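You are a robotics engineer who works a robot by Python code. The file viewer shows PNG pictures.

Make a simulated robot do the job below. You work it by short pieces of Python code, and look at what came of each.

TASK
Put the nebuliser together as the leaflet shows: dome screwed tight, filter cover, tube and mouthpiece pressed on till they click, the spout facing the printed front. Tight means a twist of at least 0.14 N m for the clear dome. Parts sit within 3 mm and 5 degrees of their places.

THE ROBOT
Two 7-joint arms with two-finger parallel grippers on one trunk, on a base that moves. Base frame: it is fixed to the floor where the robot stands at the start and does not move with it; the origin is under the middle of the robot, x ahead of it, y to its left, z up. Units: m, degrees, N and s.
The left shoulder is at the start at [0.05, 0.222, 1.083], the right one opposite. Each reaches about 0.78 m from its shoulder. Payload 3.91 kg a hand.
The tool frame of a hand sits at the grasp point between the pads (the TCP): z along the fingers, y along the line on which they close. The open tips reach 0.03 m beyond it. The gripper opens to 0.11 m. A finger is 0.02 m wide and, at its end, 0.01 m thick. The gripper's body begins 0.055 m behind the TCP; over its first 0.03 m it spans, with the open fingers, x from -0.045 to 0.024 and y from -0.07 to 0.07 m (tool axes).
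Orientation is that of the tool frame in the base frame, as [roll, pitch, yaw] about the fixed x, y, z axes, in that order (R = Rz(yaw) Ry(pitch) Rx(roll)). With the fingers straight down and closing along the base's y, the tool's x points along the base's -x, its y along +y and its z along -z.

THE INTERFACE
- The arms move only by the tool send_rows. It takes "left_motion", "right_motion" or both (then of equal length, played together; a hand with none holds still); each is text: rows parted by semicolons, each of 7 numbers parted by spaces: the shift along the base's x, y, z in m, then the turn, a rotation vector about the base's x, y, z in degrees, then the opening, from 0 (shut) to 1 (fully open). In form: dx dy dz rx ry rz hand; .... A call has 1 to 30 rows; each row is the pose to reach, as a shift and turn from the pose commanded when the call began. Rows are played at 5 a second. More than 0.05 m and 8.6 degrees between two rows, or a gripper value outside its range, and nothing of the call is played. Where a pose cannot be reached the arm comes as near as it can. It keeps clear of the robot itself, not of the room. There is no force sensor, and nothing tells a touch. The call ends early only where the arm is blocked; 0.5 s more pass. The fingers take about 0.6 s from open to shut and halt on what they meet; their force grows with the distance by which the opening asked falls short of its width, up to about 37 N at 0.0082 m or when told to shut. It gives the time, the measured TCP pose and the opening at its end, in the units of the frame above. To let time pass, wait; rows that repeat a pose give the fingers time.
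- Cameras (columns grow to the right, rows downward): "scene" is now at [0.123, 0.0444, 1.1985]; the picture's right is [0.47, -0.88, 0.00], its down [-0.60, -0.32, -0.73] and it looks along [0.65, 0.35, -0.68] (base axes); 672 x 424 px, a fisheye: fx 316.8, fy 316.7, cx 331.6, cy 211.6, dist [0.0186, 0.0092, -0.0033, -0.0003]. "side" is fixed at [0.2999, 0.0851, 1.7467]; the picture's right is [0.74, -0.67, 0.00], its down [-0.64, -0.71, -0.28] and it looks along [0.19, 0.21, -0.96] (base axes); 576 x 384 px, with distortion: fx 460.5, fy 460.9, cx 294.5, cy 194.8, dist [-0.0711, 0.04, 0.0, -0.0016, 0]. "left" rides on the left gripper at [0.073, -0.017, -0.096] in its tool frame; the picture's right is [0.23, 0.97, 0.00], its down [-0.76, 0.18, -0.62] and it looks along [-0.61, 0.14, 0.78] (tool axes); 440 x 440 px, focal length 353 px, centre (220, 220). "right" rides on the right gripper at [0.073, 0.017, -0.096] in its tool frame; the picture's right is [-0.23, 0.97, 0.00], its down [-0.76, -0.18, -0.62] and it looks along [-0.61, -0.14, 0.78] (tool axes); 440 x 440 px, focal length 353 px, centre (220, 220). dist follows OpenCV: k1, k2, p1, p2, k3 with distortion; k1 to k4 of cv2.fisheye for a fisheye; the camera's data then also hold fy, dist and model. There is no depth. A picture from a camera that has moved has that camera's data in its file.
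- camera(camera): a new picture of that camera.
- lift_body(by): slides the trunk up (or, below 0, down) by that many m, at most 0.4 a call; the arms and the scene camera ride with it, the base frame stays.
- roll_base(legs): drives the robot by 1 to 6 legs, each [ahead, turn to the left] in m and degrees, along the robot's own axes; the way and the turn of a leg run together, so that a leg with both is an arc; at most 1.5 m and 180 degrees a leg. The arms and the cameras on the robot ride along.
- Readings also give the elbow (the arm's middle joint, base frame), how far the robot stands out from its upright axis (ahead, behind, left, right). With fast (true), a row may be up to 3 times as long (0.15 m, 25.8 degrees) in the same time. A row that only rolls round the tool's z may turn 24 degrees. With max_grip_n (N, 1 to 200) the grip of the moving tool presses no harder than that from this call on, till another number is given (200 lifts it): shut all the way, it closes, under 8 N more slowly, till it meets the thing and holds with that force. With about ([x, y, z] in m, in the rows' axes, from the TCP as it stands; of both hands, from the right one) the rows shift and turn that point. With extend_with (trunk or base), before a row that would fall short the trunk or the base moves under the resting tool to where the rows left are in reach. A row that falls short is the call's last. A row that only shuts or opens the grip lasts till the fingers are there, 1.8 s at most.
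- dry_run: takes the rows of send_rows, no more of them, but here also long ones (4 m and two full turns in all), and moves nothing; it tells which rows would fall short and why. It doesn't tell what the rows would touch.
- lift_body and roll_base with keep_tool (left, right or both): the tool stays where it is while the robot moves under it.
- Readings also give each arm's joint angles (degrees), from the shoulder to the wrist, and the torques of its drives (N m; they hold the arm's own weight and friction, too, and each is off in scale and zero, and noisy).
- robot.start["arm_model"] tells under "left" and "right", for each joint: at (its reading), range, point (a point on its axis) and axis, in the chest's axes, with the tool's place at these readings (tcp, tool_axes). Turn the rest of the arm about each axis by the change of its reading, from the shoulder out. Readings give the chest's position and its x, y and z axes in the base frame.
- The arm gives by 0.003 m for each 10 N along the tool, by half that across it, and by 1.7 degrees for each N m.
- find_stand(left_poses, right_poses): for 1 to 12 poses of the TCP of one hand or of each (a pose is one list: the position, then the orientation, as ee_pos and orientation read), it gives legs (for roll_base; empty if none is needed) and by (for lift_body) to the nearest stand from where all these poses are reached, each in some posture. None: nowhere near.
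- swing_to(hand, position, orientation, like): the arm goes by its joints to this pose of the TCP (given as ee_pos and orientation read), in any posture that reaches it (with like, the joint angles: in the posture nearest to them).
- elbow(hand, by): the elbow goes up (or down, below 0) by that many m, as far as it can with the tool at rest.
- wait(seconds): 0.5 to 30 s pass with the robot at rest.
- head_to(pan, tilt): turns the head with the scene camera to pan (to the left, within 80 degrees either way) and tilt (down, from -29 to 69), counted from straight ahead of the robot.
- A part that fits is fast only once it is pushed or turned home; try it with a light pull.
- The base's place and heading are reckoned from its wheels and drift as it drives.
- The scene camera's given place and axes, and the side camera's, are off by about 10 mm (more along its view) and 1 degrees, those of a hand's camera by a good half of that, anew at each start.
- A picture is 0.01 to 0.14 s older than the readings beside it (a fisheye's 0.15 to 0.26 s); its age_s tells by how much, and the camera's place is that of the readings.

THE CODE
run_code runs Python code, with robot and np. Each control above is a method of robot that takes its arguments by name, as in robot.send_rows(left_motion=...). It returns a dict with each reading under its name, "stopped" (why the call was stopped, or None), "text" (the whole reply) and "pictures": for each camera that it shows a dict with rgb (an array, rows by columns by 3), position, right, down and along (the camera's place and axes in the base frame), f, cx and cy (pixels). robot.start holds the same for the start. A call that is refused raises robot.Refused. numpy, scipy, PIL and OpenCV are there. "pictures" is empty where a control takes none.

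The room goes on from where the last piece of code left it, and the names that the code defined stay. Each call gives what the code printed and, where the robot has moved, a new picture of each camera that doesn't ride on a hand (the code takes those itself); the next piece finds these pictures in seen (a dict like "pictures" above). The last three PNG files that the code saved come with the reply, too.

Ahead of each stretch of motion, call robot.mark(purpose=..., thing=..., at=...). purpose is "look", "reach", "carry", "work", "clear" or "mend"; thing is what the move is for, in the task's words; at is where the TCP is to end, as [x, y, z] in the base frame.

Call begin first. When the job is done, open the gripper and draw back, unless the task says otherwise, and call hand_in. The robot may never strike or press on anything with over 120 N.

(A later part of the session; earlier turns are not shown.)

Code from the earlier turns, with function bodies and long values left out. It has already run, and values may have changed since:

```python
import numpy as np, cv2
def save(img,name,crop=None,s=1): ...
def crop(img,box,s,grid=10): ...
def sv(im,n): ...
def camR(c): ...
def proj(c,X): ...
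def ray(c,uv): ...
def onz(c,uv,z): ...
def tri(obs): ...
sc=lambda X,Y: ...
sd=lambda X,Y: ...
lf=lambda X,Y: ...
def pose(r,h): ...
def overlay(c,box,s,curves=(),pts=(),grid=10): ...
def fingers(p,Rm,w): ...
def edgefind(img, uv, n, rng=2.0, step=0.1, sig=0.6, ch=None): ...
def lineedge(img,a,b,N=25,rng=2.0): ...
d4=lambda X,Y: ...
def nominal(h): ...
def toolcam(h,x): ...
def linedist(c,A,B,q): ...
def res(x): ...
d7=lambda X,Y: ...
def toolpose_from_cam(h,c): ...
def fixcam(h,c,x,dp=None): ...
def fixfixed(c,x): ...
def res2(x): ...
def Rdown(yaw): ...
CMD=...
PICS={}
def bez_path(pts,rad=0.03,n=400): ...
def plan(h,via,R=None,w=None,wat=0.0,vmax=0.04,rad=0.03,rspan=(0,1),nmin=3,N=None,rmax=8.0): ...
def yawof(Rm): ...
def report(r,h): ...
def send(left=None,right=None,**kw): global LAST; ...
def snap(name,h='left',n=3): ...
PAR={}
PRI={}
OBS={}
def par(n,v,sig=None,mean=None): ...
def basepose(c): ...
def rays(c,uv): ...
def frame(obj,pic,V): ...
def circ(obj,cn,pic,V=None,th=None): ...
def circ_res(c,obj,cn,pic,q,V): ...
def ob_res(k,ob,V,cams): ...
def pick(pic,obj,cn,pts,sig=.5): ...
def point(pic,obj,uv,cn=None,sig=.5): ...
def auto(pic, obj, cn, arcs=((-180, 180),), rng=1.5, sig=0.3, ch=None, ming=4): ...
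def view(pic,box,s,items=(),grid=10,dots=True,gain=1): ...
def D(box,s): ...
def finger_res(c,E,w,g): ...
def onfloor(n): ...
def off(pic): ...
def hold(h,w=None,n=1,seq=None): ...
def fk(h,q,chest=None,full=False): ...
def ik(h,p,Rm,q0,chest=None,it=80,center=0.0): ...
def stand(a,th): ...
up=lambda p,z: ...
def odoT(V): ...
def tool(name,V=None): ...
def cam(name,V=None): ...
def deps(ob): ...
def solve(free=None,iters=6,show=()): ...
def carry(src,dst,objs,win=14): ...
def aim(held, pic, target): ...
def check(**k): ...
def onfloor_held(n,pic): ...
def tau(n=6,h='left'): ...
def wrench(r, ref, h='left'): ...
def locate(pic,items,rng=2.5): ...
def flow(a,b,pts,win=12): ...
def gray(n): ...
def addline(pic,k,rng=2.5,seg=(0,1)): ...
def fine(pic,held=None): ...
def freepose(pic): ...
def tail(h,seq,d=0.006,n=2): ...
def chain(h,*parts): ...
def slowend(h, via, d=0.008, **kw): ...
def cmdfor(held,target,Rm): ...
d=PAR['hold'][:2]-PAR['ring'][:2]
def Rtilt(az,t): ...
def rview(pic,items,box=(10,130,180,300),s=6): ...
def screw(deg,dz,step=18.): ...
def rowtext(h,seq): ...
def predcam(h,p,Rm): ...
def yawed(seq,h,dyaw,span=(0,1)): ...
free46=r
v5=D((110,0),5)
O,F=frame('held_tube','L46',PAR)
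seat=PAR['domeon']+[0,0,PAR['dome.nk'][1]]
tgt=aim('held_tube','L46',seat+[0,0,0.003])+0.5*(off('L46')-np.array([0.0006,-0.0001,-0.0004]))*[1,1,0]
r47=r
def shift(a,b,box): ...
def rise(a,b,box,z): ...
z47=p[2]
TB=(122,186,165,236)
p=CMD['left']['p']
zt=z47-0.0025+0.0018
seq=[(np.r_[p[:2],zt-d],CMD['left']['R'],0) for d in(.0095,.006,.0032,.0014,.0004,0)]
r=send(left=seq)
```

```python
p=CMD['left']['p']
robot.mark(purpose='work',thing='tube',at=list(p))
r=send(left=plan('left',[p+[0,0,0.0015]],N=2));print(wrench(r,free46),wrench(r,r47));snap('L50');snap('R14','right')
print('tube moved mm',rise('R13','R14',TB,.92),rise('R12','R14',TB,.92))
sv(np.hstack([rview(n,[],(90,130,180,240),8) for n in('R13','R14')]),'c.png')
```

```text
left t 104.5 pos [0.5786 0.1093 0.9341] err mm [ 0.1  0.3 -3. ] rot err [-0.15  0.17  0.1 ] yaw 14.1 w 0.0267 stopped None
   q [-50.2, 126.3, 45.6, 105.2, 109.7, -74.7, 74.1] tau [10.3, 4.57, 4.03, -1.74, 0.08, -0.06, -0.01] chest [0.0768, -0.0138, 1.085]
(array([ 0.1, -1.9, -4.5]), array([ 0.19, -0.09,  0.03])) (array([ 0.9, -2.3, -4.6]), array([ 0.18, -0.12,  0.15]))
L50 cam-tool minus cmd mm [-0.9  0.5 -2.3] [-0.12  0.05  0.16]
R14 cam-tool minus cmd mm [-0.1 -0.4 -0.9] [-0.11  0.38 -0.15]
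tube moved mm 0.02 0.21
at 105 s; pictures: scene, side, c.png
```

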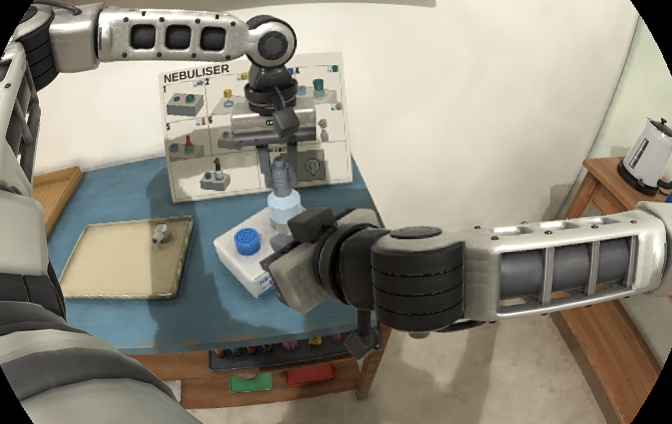

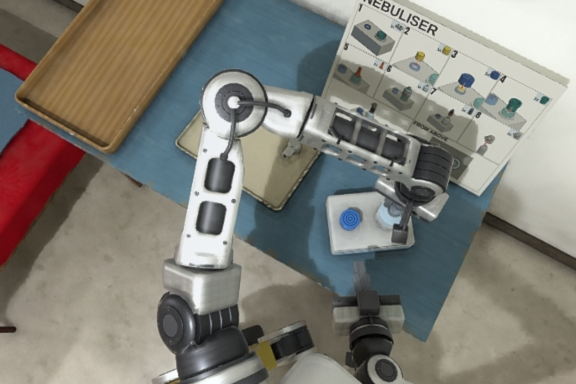

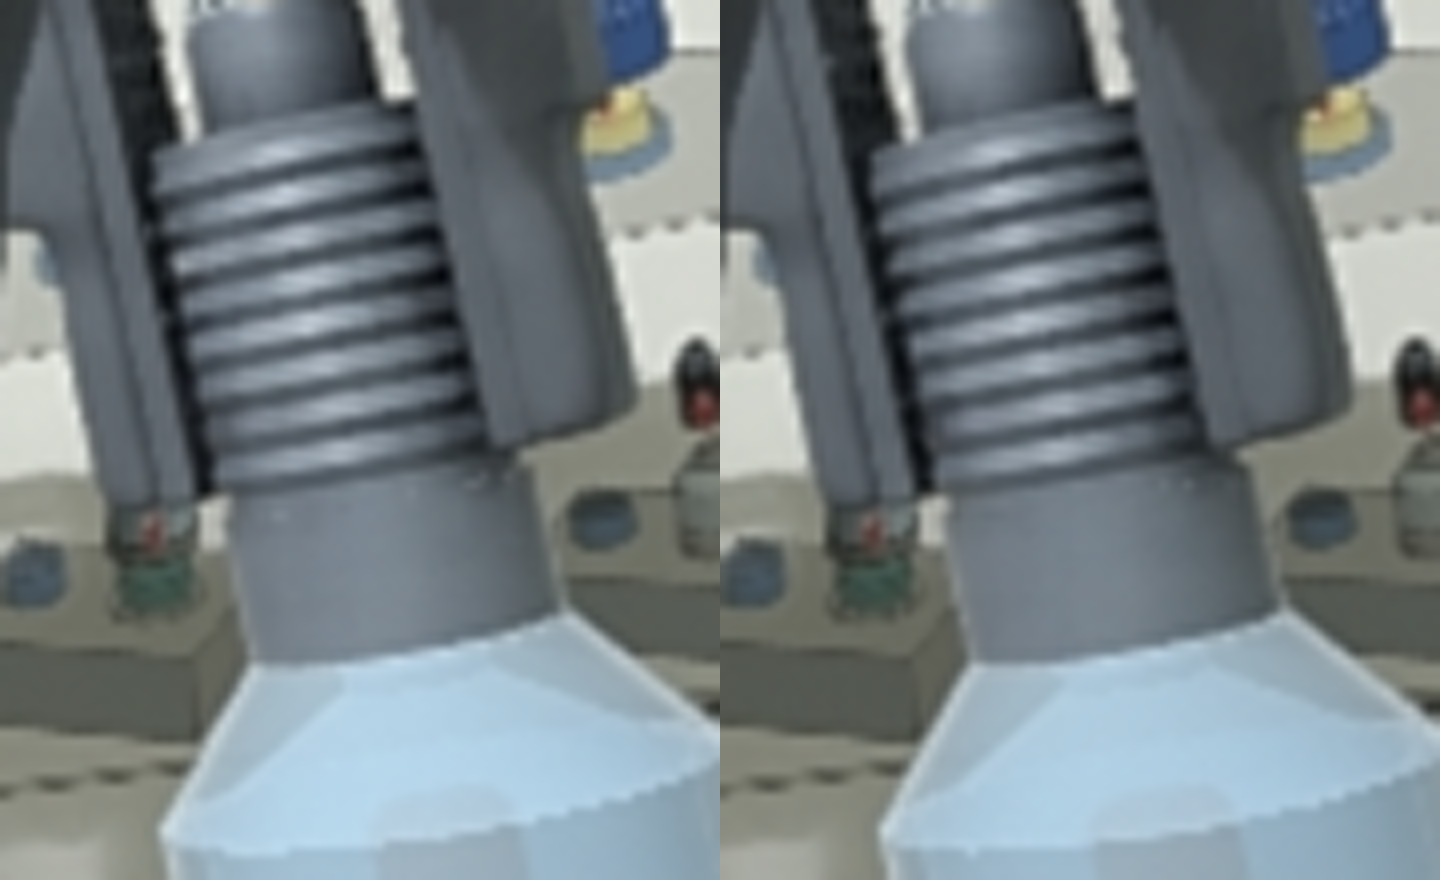

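```python
p=CMD['left']['p'];Rm=CMD['left']['R']
robot.mark(purpose='clear',thing='tube',at=list(p))
r=send(left=[(p-[0,0,0.0025],Rm,0),(p-[0,0,0.003],Rm,0.046/0.11)]);snap('L51');snap('R15','right');print('tube moved mm',rise('R14','R15',(130,186,160,236),.92))
mp=PAR['mp'];p=CMD['left']['p'];d=PAR['spout'][:2]-mp[:2];hd=np.degrees(np.arctan2(d[1],d[0]));print(hd)
tgt=np.array([mp[0],mp[1],PAR['floor'][0]+0.038])-[0.0003,0,-0.0003]
seq=slowend('left',[[p[0],p[1],1.005],[tgt[0]+0.005,tgt[1]-0.06,0.97],[tgt[0],tgt[1],0.88],tgt],rad=[0.022,0.08,0.04],R=Rdown(hd+180),d=0.012);check(left=seq)
print([np.round(s[0],3).tolist() for s in seq[:7]])
robot.mark(purpose='reach',thing='mouthpiece',at=list(tgt))
r=send(left=seq);snap('L52');snap('R16','right')
sv(overlay(cam('L52'),(110,30,320,240),6,[circ('mp',k,'L52') for k in('mp.bot','mp.sh','mp.top')],[PAR['spout']]),'b.png')
sv(np.hstack([view('L51',(130,60,300,270),4,[]),rview('R16',[],(80,90,190,258),5)]),'a.png')
```

```text
left t 105.2 pos [0.5796 0.1095 0.9325] err mm [ 1.1  0.5 -1.6] rot err [-0.15  0.17  0.1 ] yaw 14.1 w 0.0461 stopped None
   q [-50.5, 126.5, 45.5, 104.9, 109.6, -74.4, 73.9] tau [7.51, 5.63, 3.41, -0.9, 0.0, 0.15, 0.1] chest [0.0765, -0.0138, 1.0852]
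L51 cam-tool minus cmd mm [ 1.1 -0.2 -2.6] [-0.25  0.14  0.17]
R15 cam-tool minus cmd mm [-0.3 -0.3 -0.9] [-0.11  0.36 -0.15]
Traceback (most recent call last):
  File "code68", line 4, in <module>
    r=send(left=[(p-[0,0,0.0025],Rm,0),(p-[0,0,0.003],Rm,0.046/0.11)]);snap('L51');snap('R15','right');print('tube moved mm',rise('R14','R15',(130,186,160,236),.92))
                                                                                                                             ~~~~^^^^^^^^^^^^^^^^^^^^^^^^^^^^^^^^^^^
  File "code65", line 9, in rise
    d=shift(a,b,box)-shift(a,b,(92,122,172,150));return round(float(d@g/(g@g)),2)
      ~~~~~^^^^^^^^^
  File "code65", line 6, in shift
    cc,W=cv2.findTransformECC(T_,B,W,cv2.MOTION_TRANSLATION,(3,100,1e-6),None,1);return np.array([W[0,2]-x0,W[1,2]-y0])
         ~~~~~~~~~~~~~~~~~~~~^^^^^^^^^^^^^^^^^^^^^^^^^^^^^^^^^^^^^^^^^^^^^^^^^^^
cv2.error: OpenCV(4.12.0) /io/opencv/modules/video/src/ecc.cpp:589: error: (-7:Iterations do not converge) The algorithm stopped before its convergence. The correlation is going to be minimized. Images may be uncorrelated or non-overlapped in function 'findTransformECC'
at 105 s; pictures: scene, side
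```

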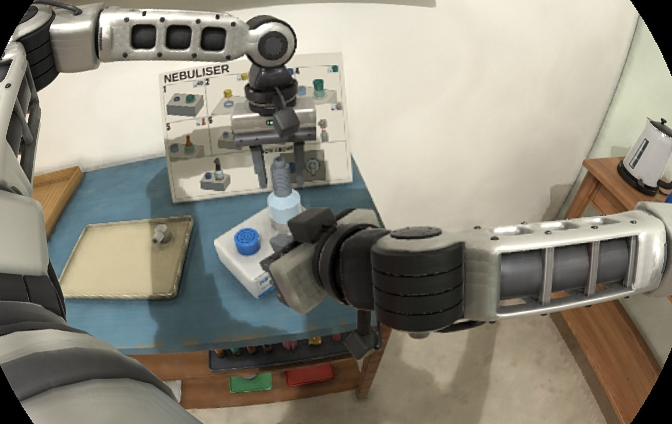

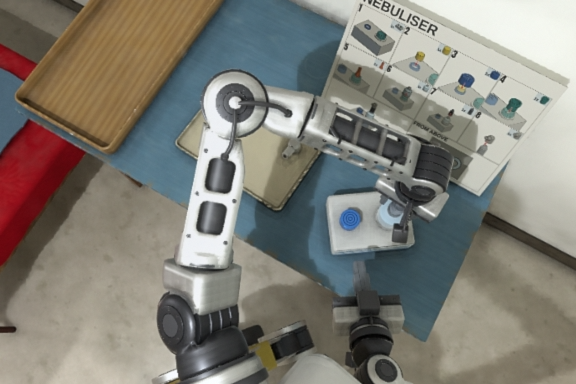

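```python
sv(PICS['L51']['rgb'],'a.png'); sv(PICS['R15']['rgb'],'b.png')
```

```text
at 105 s; pictures: a.png, b.png
```

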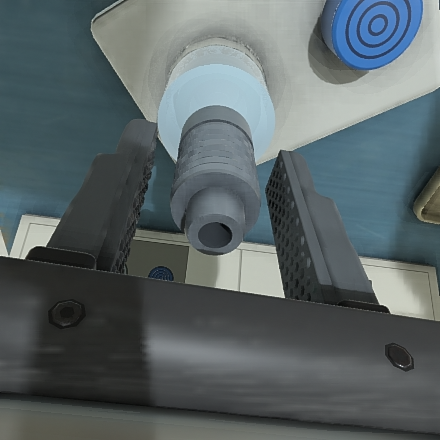

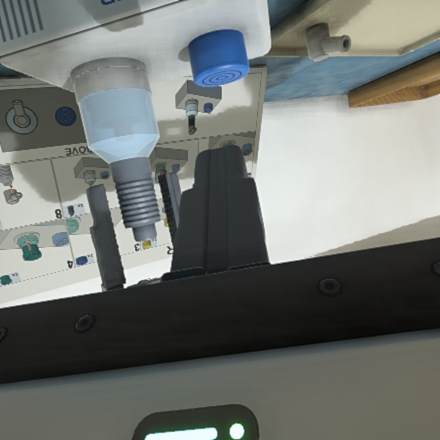

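```python
hd=np.degrees(np.arctan2(*(PAR['spout'][:2]-PAR['mp'][:2])[::-1]));print(hd)
p=CMD['left']['p'].copy()
tgt=np.array([PAR['mp'][0],PAR['mp'][1],PAR['floor'][0]+.038])-[.0003,0,-.0003]
seq=slowend('left',[[p[0],p[1],1.005],[tgt[0]+.005,tgt[1]-.06,.97],[tgt[0],tgt[1],.88],tgt],rad=[.022,.08,.04],R=Rdown(hd+180),d=.012)
print(len(seq));print(np.round([s[0] for s in seq],4))
check(left=seq)
robot.mark(purpose='reach',thing='mouthpiece',at=[float(v) for v in tgt])
r=send(left=seq)
snap('L52');sv(view('L52',(100,60,340,300),4,[('mp','mp.bot'),('mp','mp.sh'),('mp','mp.top')]),'a.png');sv(PICS['L52']['rgb'],'b.png')
```

```text
-165.4372642091211
17
[[0.5785 0.109  0.9402]
 [0.5785 0.109  0.9587]
 [0.5784 0.1096 0.9893]
 [0.5748 0.1395 0.9997]
 [0.5705 0.1756 0.9934]
 [0.5662 0.2116 0.9871]
 [0.562  0.2476 0.9803]
 [0.558  0.2825 0.9692]
 [0.5545 0.3143 0.9513]
 [0.5521 0.3395 0.9247]
 [0.5505 0.3583 0.8931]
 [0.5497 0.3682 0.8578]
 [0.5496 0.3694 0.8271]
 [0.5496 0.3694 0.8146]
 [0.5496 0.3694 0.808 ]
 [0.5496 0.3694 0.804 ]
 [0.5496 0.3694 0.8026]]
left t 108.9 pos [0.5499 0.3673 0.8017] err mm [ 0.3 -2.1 -0.9] rot err [-0.07 -0.12  0.04] yaw 14.6 w 0.0461 stopped None
   q [-33.5, 74.8, 27.8, 99.3, 76.6, -85.4, 36.7] tau [3.6, 13.87, 3.53, 0.89, 0.04, 0.11, 0.05] chest [0.0758, -0.0141, 1.0849]
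L52 cam-tool minus cmd mm [ 0.1 -2.6 -1.4] [-0.23 -0.14  0.04]
at 109 s; pictures: scene, side, a.png, b.png
```

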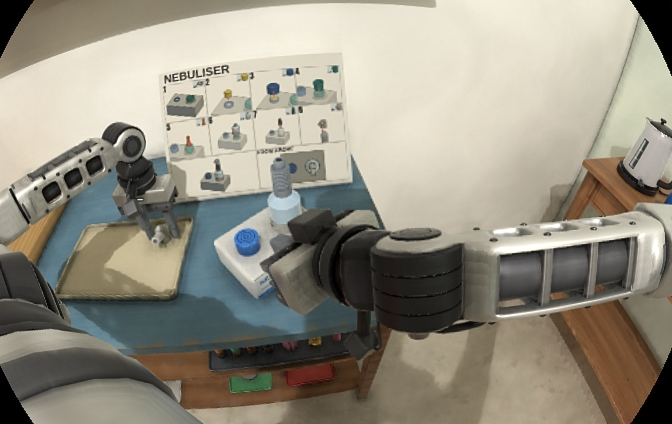

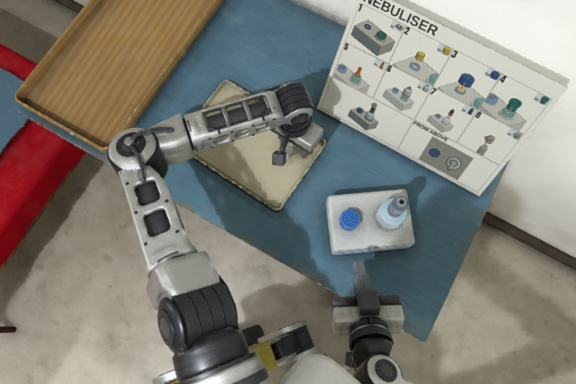

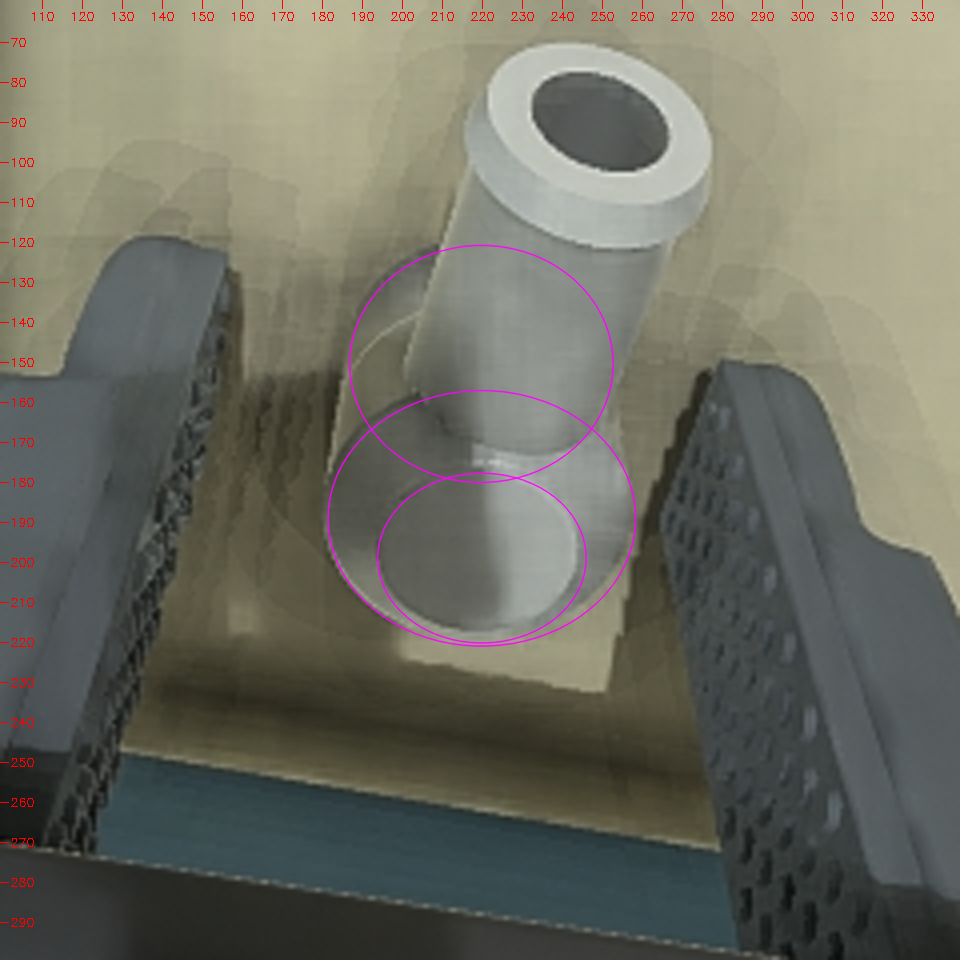

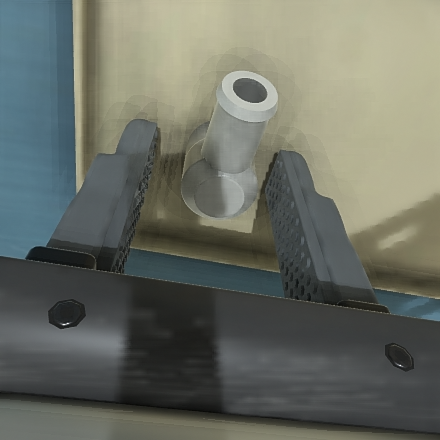

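```python
p,Rm=tool('L52');O,F=frame('mp','L52',PAR)
print(np.round(Rm.T@(O-p)*1e3,1))
par('held_mp0',Rm.T@(O-p),[.003,.003,.002]);onfloor_held('held_mp0','L52')
auto('L52','held_mp0','mp.sh',arcs=((60,110),(-100,-50)),rng=2)
auto('L52','held_mp0','mp.top',arcs=((60,300),),rng=3.5)
auto('L52','held_mp0','mp.bot',arcs=((30,70),),rng=2)
sv(view('L52',(160,60,300,240),6,[('held_mp0','mp.bot'),('held_mp0','mp.sh'),('held_mp0','mp.top')]),'a.png')
sv(crop(PICS['L52']['rgb'],(160,60,300,240),6),'b.png')
```

```text
[-0.6  2.4 37.1]
at 109 s; pictures: a.png, b.png
```

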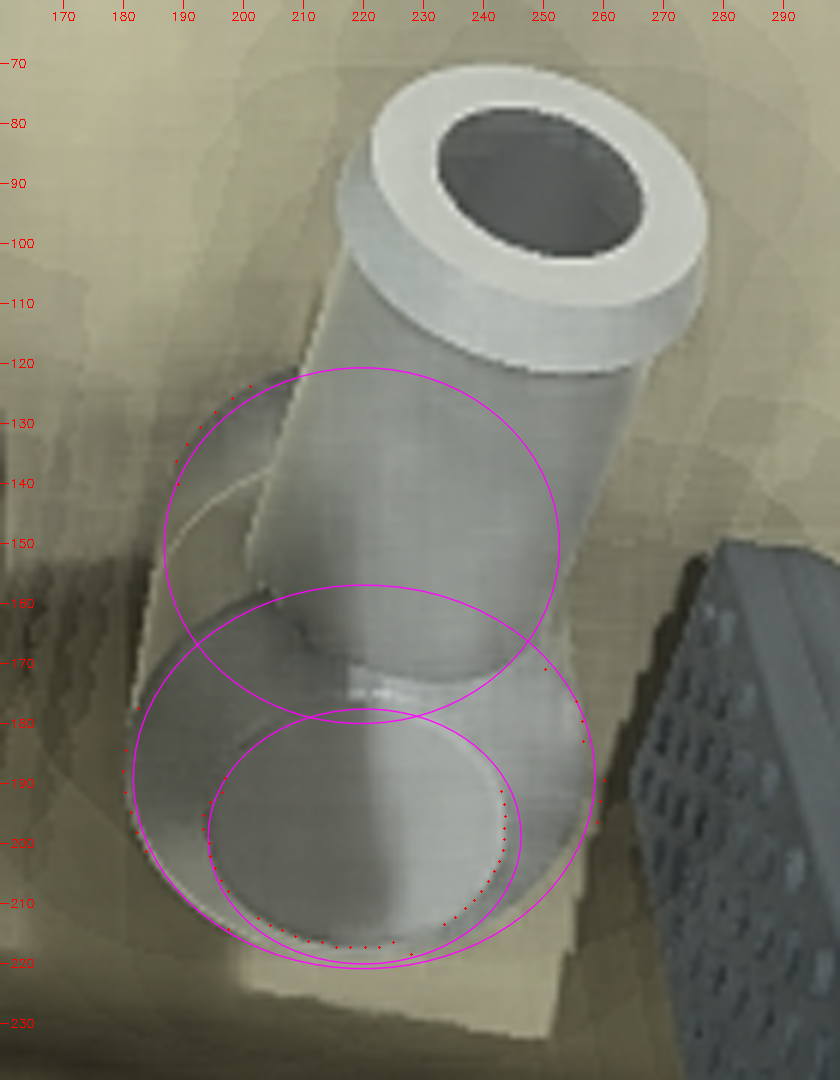

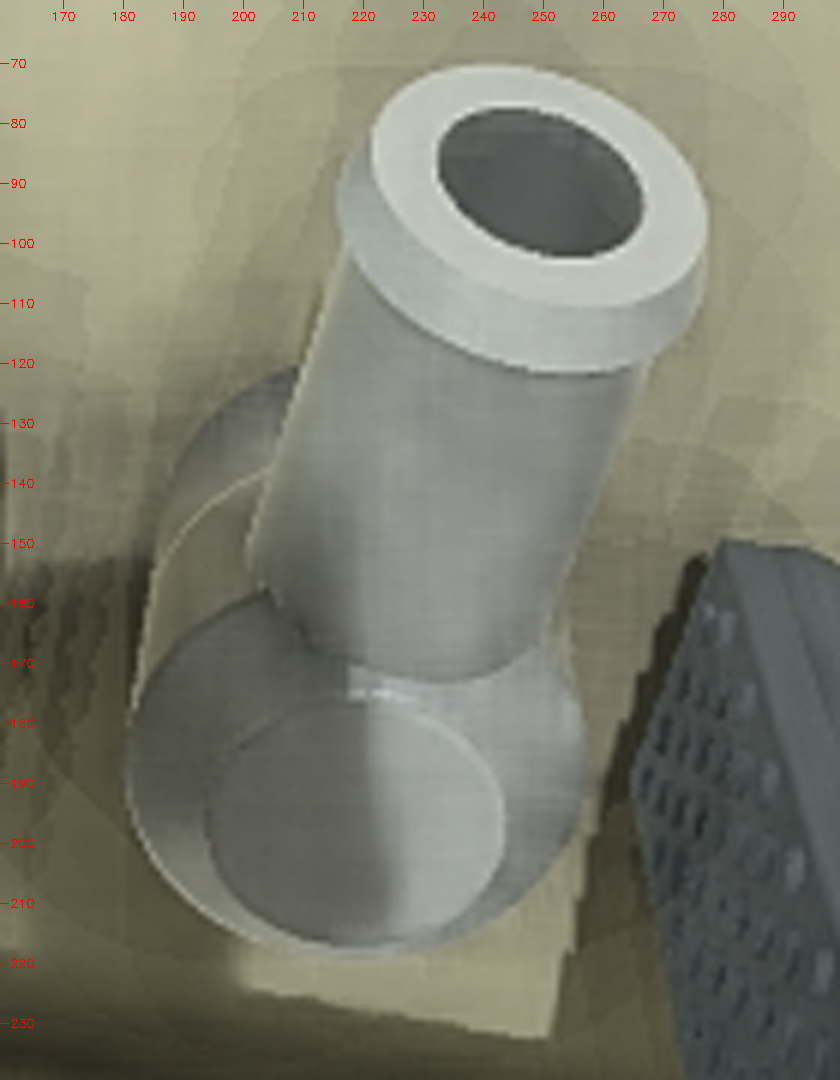

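```python
for k in [k for k in OBS if k[0]=='L52' and k[1]=='held_mp0']+[('floor','held_mp0')]: OBS.pop(k)
PAR.pop('held_mp0');PRI.pop('held_mp0')
robot.mark(purpose='reach',thing='mouthpiece',at=[float(v) for v in tgt])
r=send(left=hold('left',w=0),max_grip_n=35)
snap('L53');
p,Rm=tool('L53');O,F=frame('mp','L53',PAR)
print(np.round(Rm.T@(O-p)*1e3,1))
par('held_mp',Rm.T@(O-p)*[1,0,1],[.003,.0003,.002]);onfloor_held('held_mp','L53')
sv(view('L53',(150,60,300,240),6,[('held_mp','mp.bot'),('held_mp','mp.sh'),('held_mp','mp.top')]),'a.png')
sv(crop(PICS['L53']['rgb'],(150,60,300,240),6),'b.png')
```

```text
left t 110.2 pos [0.55   0.3673 0.8019] err mm [ 0.4 -2.1 -0.7] rot err [-0.07 -0.12  0.04] yaw 14.6 w 0.026 stopped None
   q [-33.5, 74.8, 27.9, 99.3, 76.6, -85.4, 36.7] tau [3.6, 13.73, 3.47, 1.11, 0.15, 0.04, 0.07] chest [0.0758, -0.0141, 1.0849]
L53 cam-tool minus cmd mm [ 0.2 -2.6 -1.3] [-0.23 -0.17  0.05]
[-0.5  2.4 37.3]
at 110 s; pictures: scene, side, a.png, b.png
```

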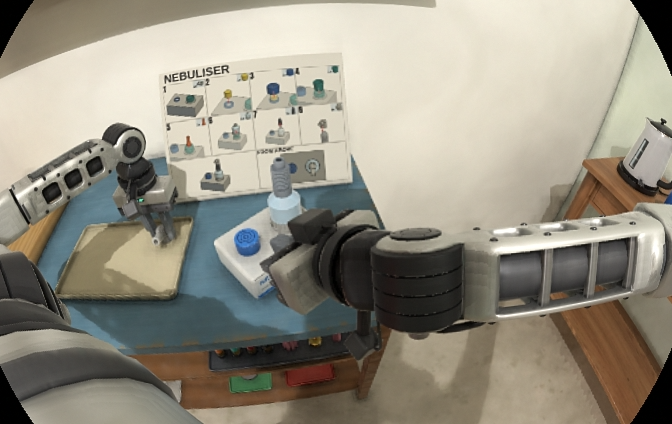

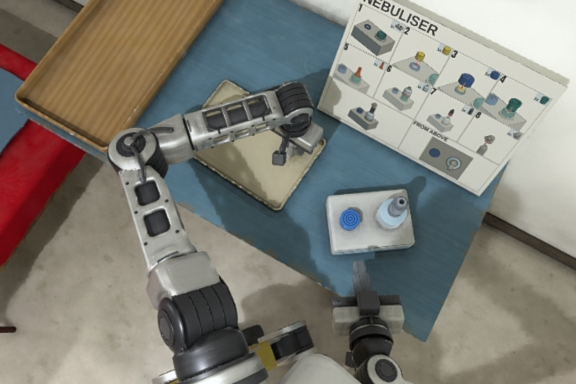

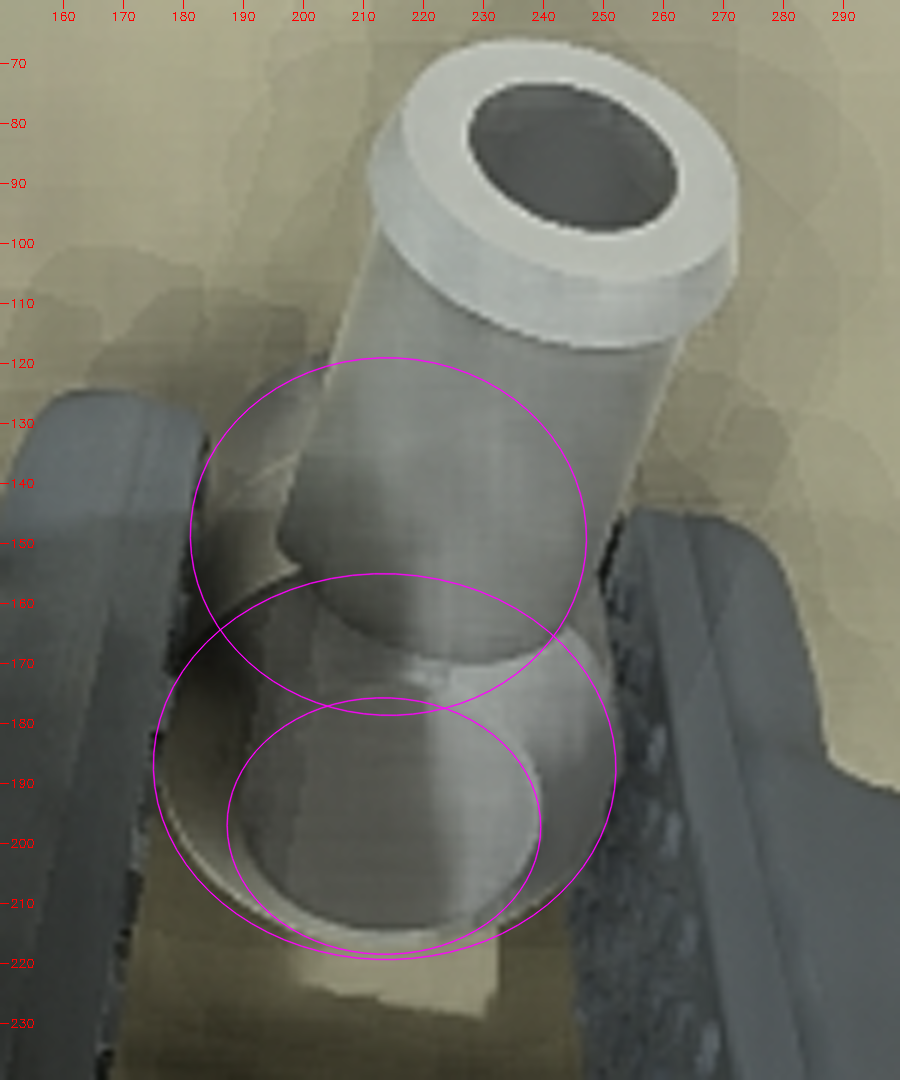

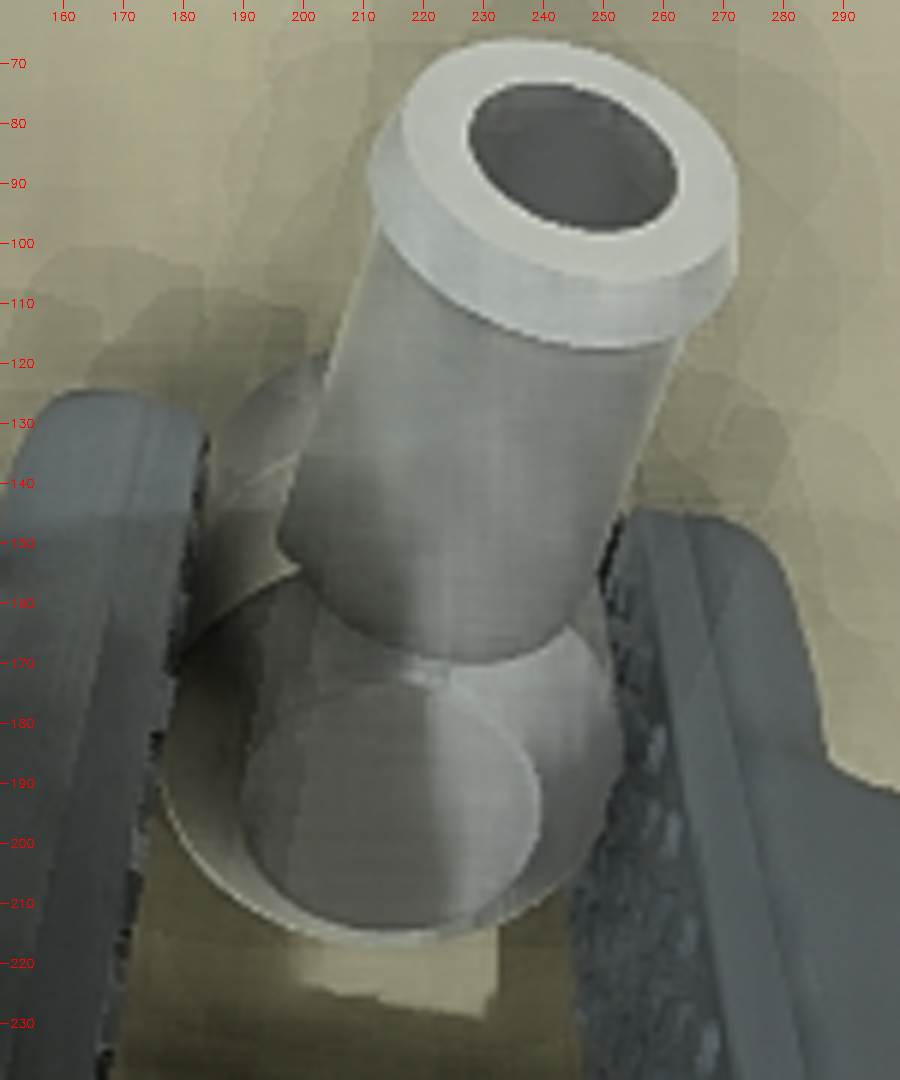

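```python
box=(150,60,300,240);s=6
dd=lambda q:np.array(q,float)/s+box[:2]-.5
pick('L53','held_mp','mp.sh',dd([(163,790),(178,840),(220,888),(270,918),(330,937),(385,941),(440,936),(590,860),(615,800),(620,750),(600,680),(572,629),(180,660),(235,602),(295,568)]),.6)
pick('L53','held_mp','mp.top',dd([(243,810),(255,850),(300,903),(350,925),(400,930),(450,920),(500,893),(535,840),(541,800),(530,755),(490,708),(390,681),(300,707)]),.5)
pick('L53','held_mp','mp.bot',dd([(222,445),(245,402),(285,368),(322,353)]),.7)
solve(free=['held_mp','mp.top','mp.sh'],show=['held_mp','mp.'])
# spout end face: fit ellipse of the hole
img=PICS['L53']['rgb'];g=cv2.cvtColor(img,cv2.COLOR_RGB2GRAY).astype(float)
up=cv2.resize(g[60:120,215:275],None,fx=8,fy=8,interpolation=cv2.INTER_CUBIC)
m=(up<135).astype(np.uint8);n_,lab=cv2.connectedComponents(m);m=(lab==lab[(86-60)*8,(245-215)*8]).astype(np.uint8)
cn=max(cv2.findContours(m,cv2.RETR_EXTERNAL,cv2.CHAIN_APPROX_NONE)[0],key=len)[:,0,:]
q=(cn+.5)/8-.5+[215,60];e=cv2.fitEllipse(q.astype(np.float32));print(e)
c=cam('L53');O,F=frame('held_mp','L53',PAR)
for dz in(.031,.0334,.036):
    P=onz(c,np.array(e[0]),O[2]+dz);v=(P-O)@F;print(dz,np.round(v*1e3,1),'heading base',np.degrees(np.arctan2(*(P-O)[1::-1])),'rel',np.degrees(np.arctan2(-v[1],-v[0])))
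sv(view('L53',box,6,[('held_mp','mp.bot'),('held_mp','mp.sh'),('held_mp','mp.top')]),'a.png')
```

```text
cost 36.0 worst [(('L29', 'mp', 'mp.top'), 3.2), (('L53', 'held_mp', 'mp.sh'), 2.6), (('L53', 'held_mp', 'mp.top'), 2.5), (('L53', 'held_mp', 'mp.bot'), 2.1)]
  mp.top [ 8.6 33.8] +- [0.1 0.1]
  mp.sh [13.4 28.7] +- [0.1 0.2]
  held_mp [ 0.6  0.2 37.6] +- [0.2 0.1 0.3]
((245.03256225585938, 85.77632904052734), (22.560855865478516, 36.066078186035156), 110.96562194824219)
0.031 [-36.3   0.6  31.1] heading base -166.48230169868702 rel -0.9316009963000932
0.0334 [-37.    0.2  33.5] heading base -165.9251879414077 rel -0.3648315723004856
0.036 [-37.8  -0.1  36.1] heading base -165.34571216206544 rel 0.22475767834241064
at 110 s; pictures: a.png
```

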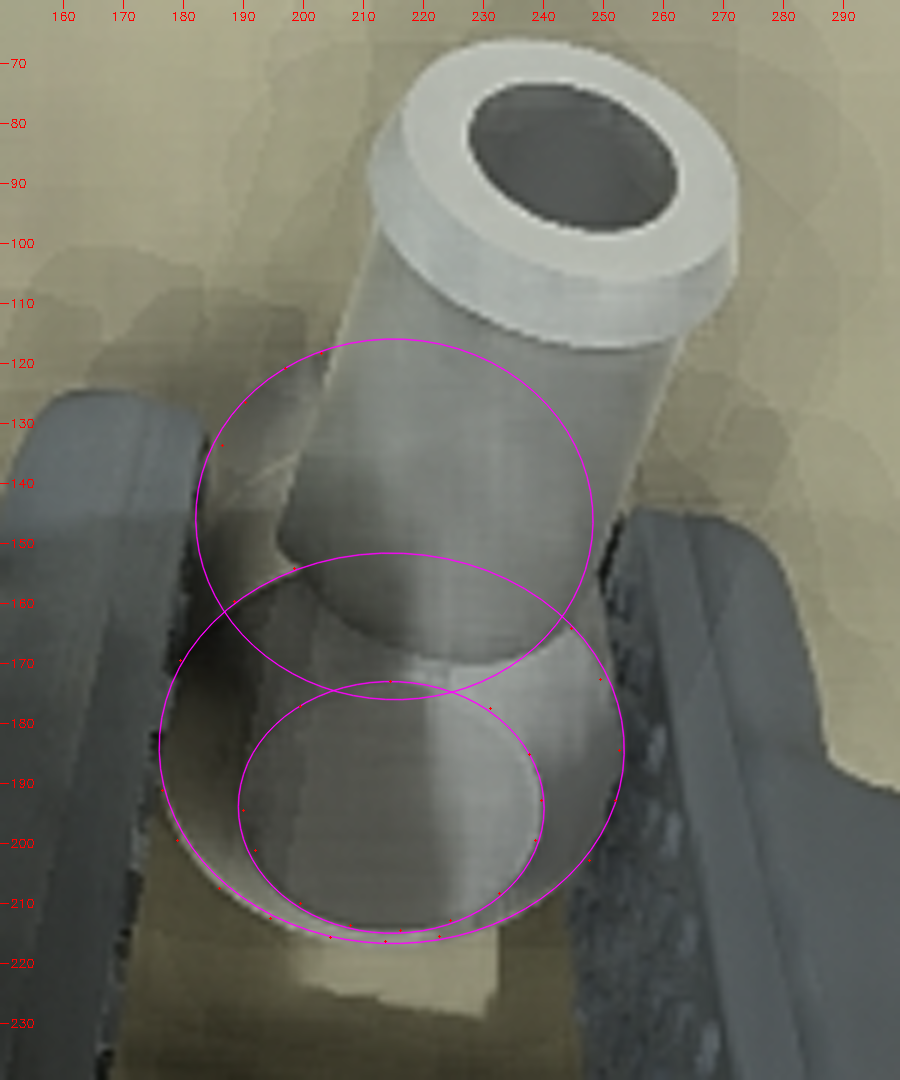

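```python
Rmp=Rdown(53.9);ax=PAR['domeon'][:2].copy()
hov=cmdfor('held_mp',[ax[0],ax[1],.957],Rmp);print(hov)
p=CMD['left']['p'].copy()
seq=slowend('left',[[p[0],p[1],.90],[p[0]+.012,p[1]-.10,1.012],[hov[0],hov[1],1.018],hov],rad=[.06,.07,.018],R=Rmp,rspan=(.12,.88),d=.008,vmax=.036)
print(len(seq));print(np.round([np.r_[s[0],yawof(s[1])] for s in seq],4))
check(left=seq)
robot.mark(purpose='carry',thing='mouthpiece',at=[float(v) for v in hov])
r=send(left=seq);freeM=r
snap('L54');snap('R16','right')
sv(PICS['L54']['rgb'],'a.png');sv(rview('R16',[],(50,130,230,310),5),'b.png')
```

```text
[0.579  0.1098 0.9952]
17
[[ 0.5496  0.3694  0.8083 14.5627]
 [ 0.5496  0.3694  0.8254 14.5627]
 [ 0.5497  0.3688  0.854  14.8215]
 [ 0.5504  0.3624  0.8876 19.1348]
 [ 0.5521  0.3484  0.9189 23.4481]
 [ 0.5546  0.328   0.9463 27.7614]
 [ 0.5573  0.3048  0.9713 32.0747]
 [ 0.5605  0.2777  0.9921 36.388 ]
 [ 0.564   0.2468  1.0064 40.7013]
 [ 0.5677  0.2135  1.0136 45.0146]
 [ 0.5714  0.1794  1.0154 49.3279]
 [ 0.5751  0.1453  1.0167 53.6412]
 [ 0.5782  0.1172  1.0154 53.9   ]
 [ 0.5787  0.1125  1.0027 53.9   ]
 [ 0.5789  0.111   0.9986 53.9   ]
 [ 0.579   0.1101  0.9961 53.9   ]
 [ 0.579   0.1098  0.9952 53.9   ]]
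left t 113.9 pos [0.5795 0.1093 0.9946] err mm [ 0.5 -0.5 -0.6] rot err [-0.14 -0.02  0.  ] yaw 53.9 w 0.026 stopped None
   q [-43.4, 127.4, 47.2, 102.5, 115.1, -81.9, 111.6] tau [8.16, 6.23, 3.48, -1.42, 0.11, 0.02, 0.1] chest [0.0759, -0.0142, 1.0853]
L54 cam-tool minus cmd mm [ 0.3 -0.5 -0.3] [-0.08 -0.17 -0.03]
R16 cam-tool minus cmd mm [-0.3 -0.4 -1. ] [-0.11  0.36 -0.14]
at 114 s; pictures: scene, side, a.png, b.png
```

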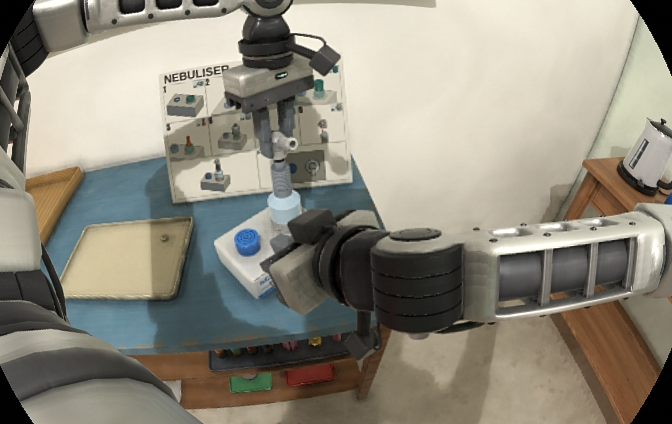

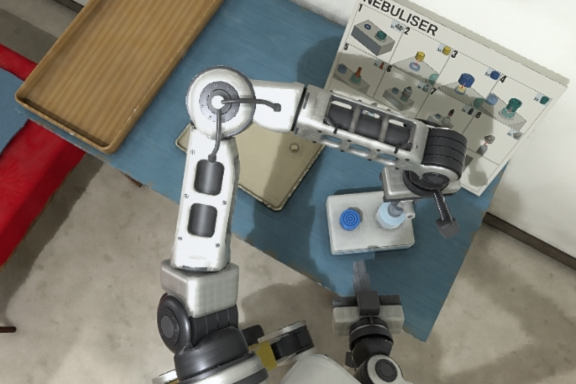

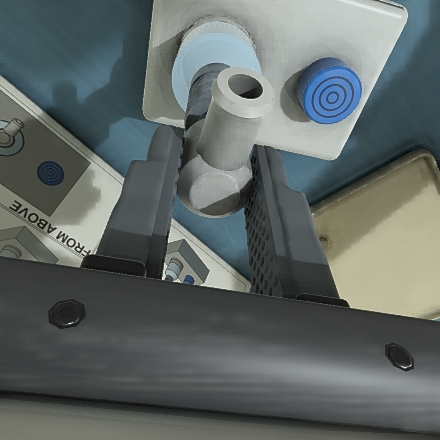

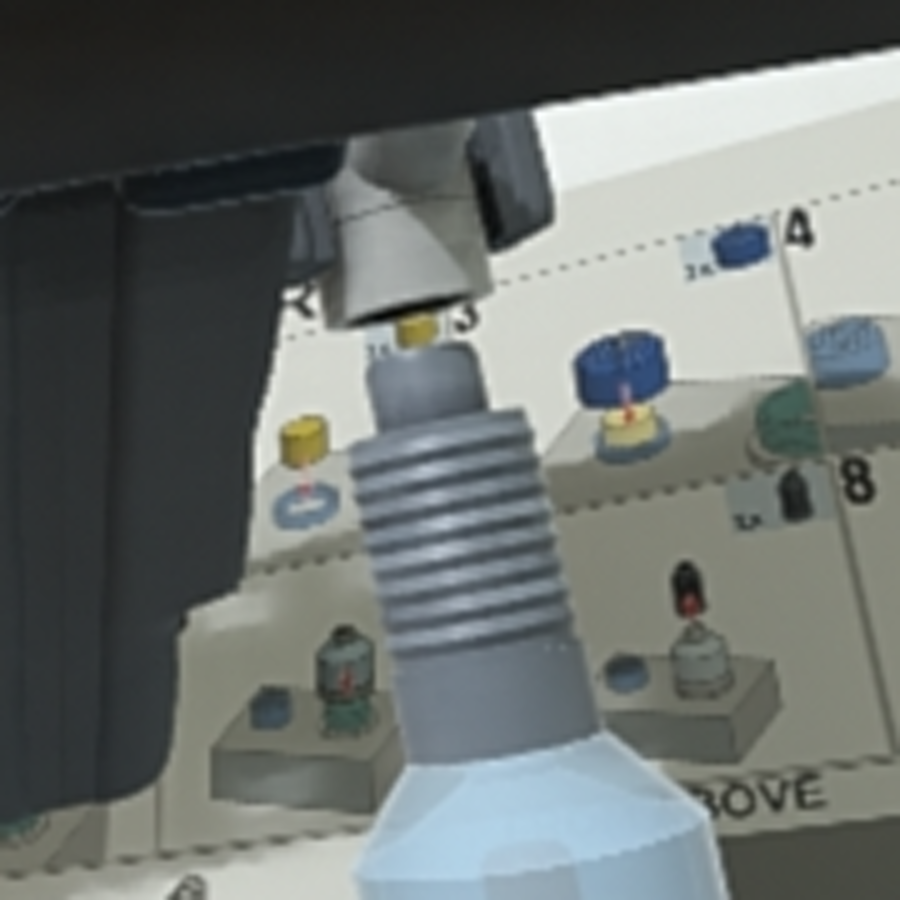

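```python
snap('scene9','scene');snap('side9','side')
print('spot',onz(cam('scene9'),np.array([165,237.]),.7643),onz(cam('side9'),np.array([295,147.]),.7643),onz(cam('L54'),np.array([325,243.]),.7643))
a=crop(PICS['L54']['rgb'],(300,215,360,275),6);b=crop(PICS['side9']['rgb'],(275,127,315,167),9);c_=crop(PICS['scene9']['rgb'],(145,217,185,257),9)
sv(np.hstack([a,b,c_]),'a.png')
par('tubeon',[ax[0],ax[1],.8874],[.002,.002,.002])
sv(view('L54',(150,10,300,240),4,[('domeon','dome.sh'),('domeon','dome.sk'),('tubeon','tube.bot'),('tubeon','tube.sh'),('held_mp','mp.sh'),('held_mp','mp.top'),('held_mp','mp.bot')]),'b.png')
sv(view('L51',(150,30,300,270),4,[('domeon','dome.sh'),('tubeon','tube.bot'),('tubeon','tube.sh'),('tubeon','tube.top'),('tubeon','tube.hole')]),'c.png')
```

```text
spot [0.5541 0.3727 0.7643] [0.554  0.3698 0.7643] [0.5461 0.3732 0.7643]
at 114 s; pictures: a.png, b.png, c.png
```

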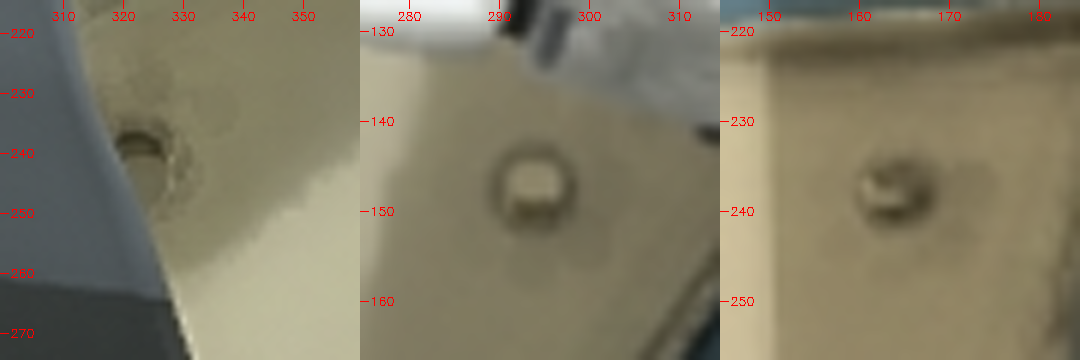

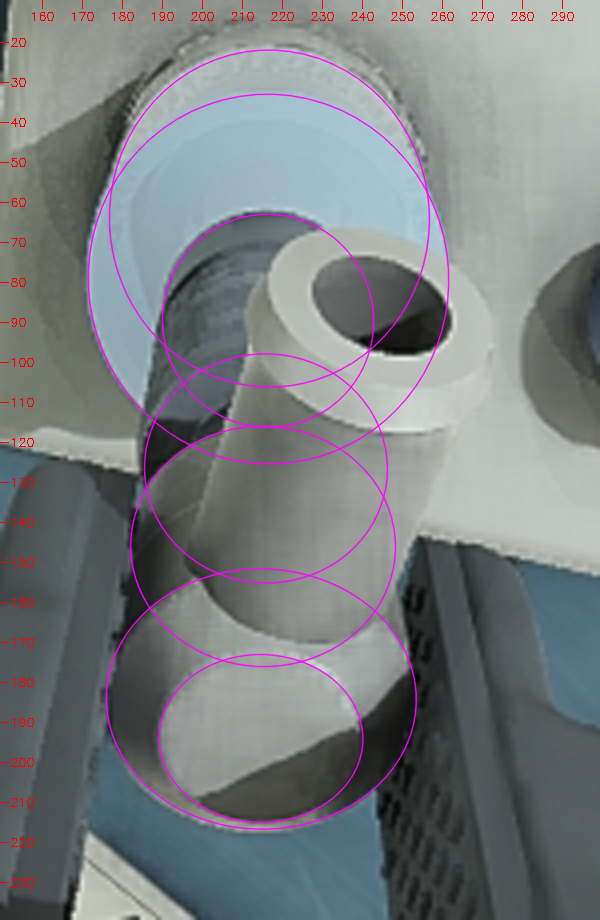

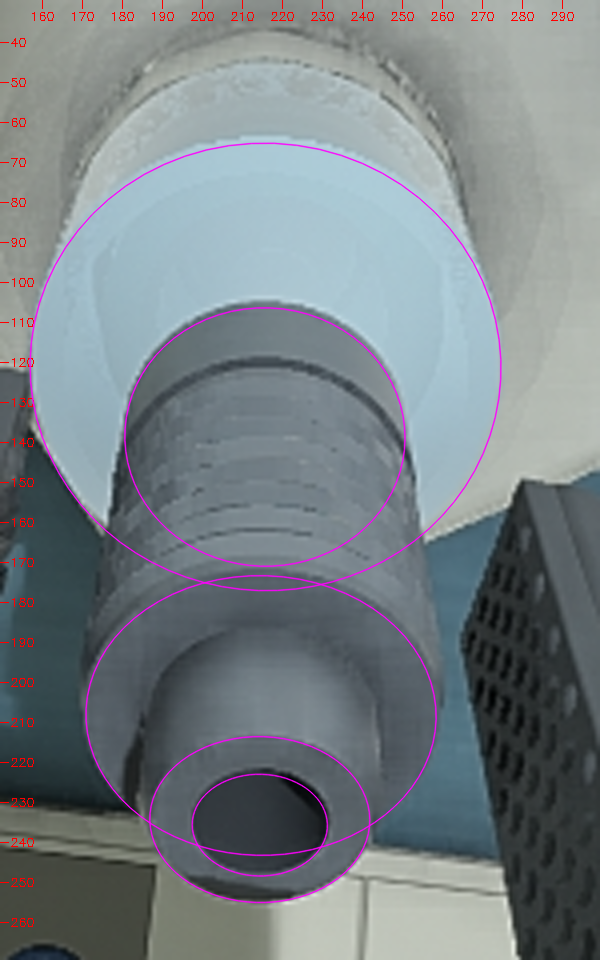

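```python
O,F=frame('held_mp','L54',PAR);print('held bottom',np.round(O*1e3,1),'axis',np.round(ax*1e3,1),'tilt',np.round(np.degrees(F[:2,2]),2))
c=cam('L54');zt=.8215
def edge_line(pic,a,b,z,n=25,rng=4):
    a=np.array(a,float);b=np.array(b,float);t=(b-a)/np.linalg.norm(b-a);P=a+np.linspace(0,1,n)[:,None]*(b-a)
    q,g,ok=edgefind(PICS[pic]['rgb'],P,np.tile([t[1],-t[0]],(n,1)),rng);q=q[ok&(g>4)]
    W=np.array([onz(cam(pic),u,z)[:2] for u in q]);m=W.mean(0);u,s_,vt=np.linalg.svd(W-m);d=vt[0]
    return np.round(np.degrees(np.arctan2(d[1],d[0]))%180,2),np.round(m,4),len(q),round(s_[1]/np.sqrt(len(q))*1e3,2)
print('far',edge_line('L54',(262,145),(325,158),zt))
print('left end',edge_line('L54',(340,148),(405,22),zt))
print('right end',edge_line('L54',(143,105),(152,5),zt))
for k in('ln_left','ln_far','ln_front'):
    v=PAR[k];print(k,np.degrees(np.arctan2(v[3]-v[1],v[2]-v[0]))%180)
print('side front',edge_line('side9',(337,254),(407,249),.766,rng=2))
print('side far',edge_line('side9',(332,195),(380,191),zt,rng=2))
print('side left',edge_line('side9',(327,200),(331,248),zt,rng=2))
tip=onz(c,np.array([245.03,85.78]),O[2]+.0335);print('spout heading',np.degrees(np.arctan2(*(tip-O)[1::-1])))
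sv(crop(PICS['side9']['rgb'],(310,170,440,270),7),'a.png')
sv(crop(PICS['L54']['rgb'],(0,0,440,260),2,20),'b.png')
```

```text
held bottom [579.  108.8 957.1] axis [579.  109.3] tilt [-0.1   0.11]
far (np.float64(142.94), array([0.5486, 0.2021]), 25, np.float64(0.28))
left end (np.float64(53.59), array([0.48  , 0.1736]), 25, np.float64(0.09))
right end (np.float64(53.47), array([0.6237, 0.0883]), 25, np.float64(0.1))
ln_left 53.42958121877833
ln_far 143.47245488623898
ln_front 143.4218423431916
side front (np.float64(143.38), array([0.5173, 0.0813]), 25, np.float64(0.31))
side far (np.float64(143.36), array([0.5655, 0.1911]), 25, np.float64(0.22))
side left (np.float64(52.75), array([0.4763, 0.1821]), 25, np.float64(0.64))
spout heading -126.60666838596114
at 114 s; pictures: a.png, b.png
```

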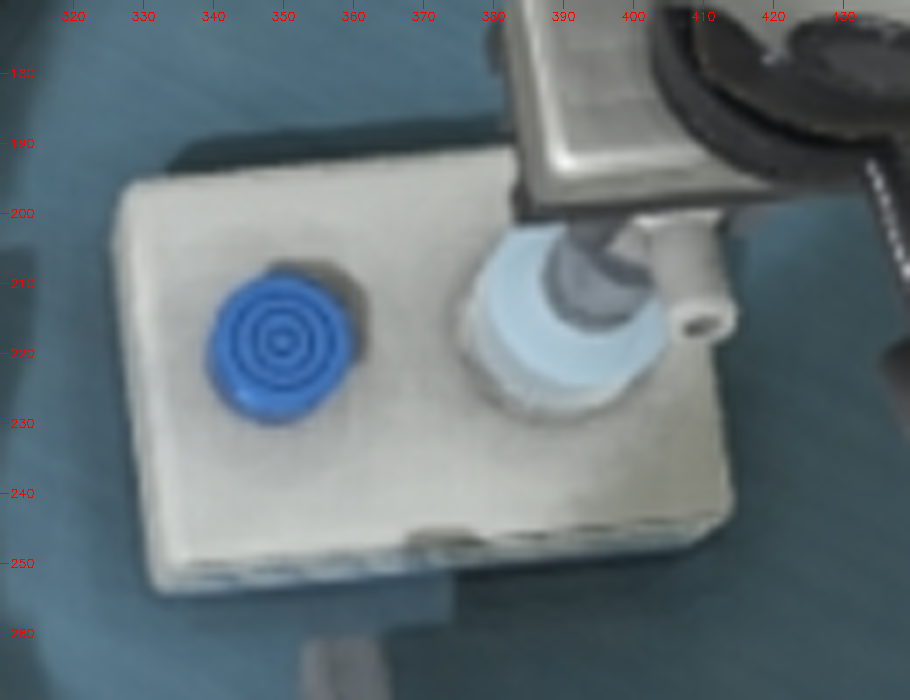

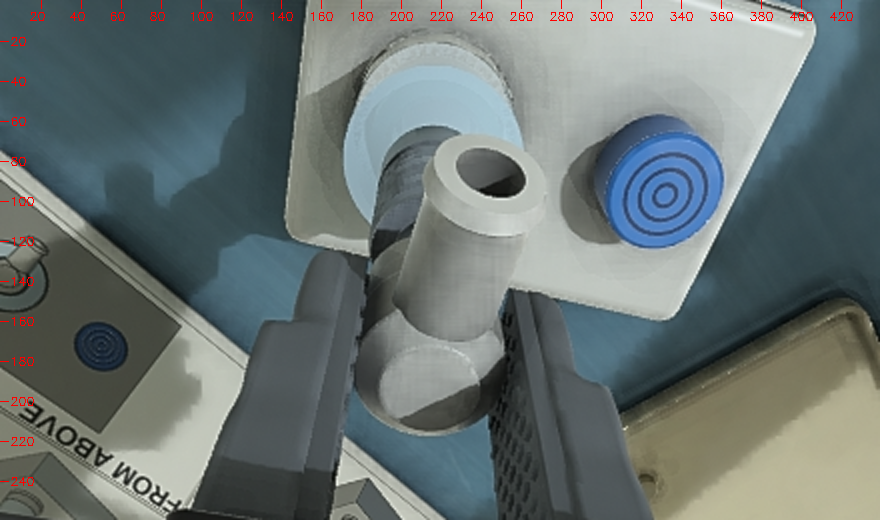

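```python
seat=aim('held_mp','L54',[ax[0]-.0001,ax[1]-.0001,.937]);print(seat)
R_=CMD['left']['R'];row=lambda dz:(seat+[0,0,dz],R_,0.)
seq=[row(z) for z in(.017,.013,.009,.005,.0025,.0015)]
check(left=seq)
robot.mark(purpose='carry',thing='mouthpiece',at=[float(v) for v in seq[-1][0]])
r=send(left=seq);print(wrench(r,freeM))
snap('L55');snap('R17','right')
sv(view('L55',(150,10,300,240),4,[('domeon','dome.sh'),('tubeon','tube.bot'),('held_mp','mp.sh'),('held_mp','mp.top'),('held_mp','mp.bot')]),'a.png');sv(rview('R17',[],(70,140,210,280),6),'b.png')
```

```text
[0.5789 0.1102 0.9751]
left t 115.4 pos [0.579  0.1091 0.9775] err mm [ 0.1 -1.1  0.9] rot err [-0.14 -0.02 -0.1 ] yaw 53.8 w 0.026 stopped None
   q [-44.8, 127.1, 46.1, 103.7, 113.7, -79.5, 112.2] tau [7.73, 5.45, 3.42, -1.43, 0.0, 0.05, 0.1] chest [0.0759, -0.0141, 1.0853]
(array([-0.4, -0.4,  0.7]), array([0.04, 0.03, 0.  ]))
L55 cam-tool minus cmd mm [-2.3 -0.4 -1.7] [-0.06 -0.05 -0.13]
R17 cam-tool minus cmd mm [-0.3 -0.3 -1. ] [-0.1   0.37 -0.15]
at 115 s; pictures: scene, side, a.png, b.png
```

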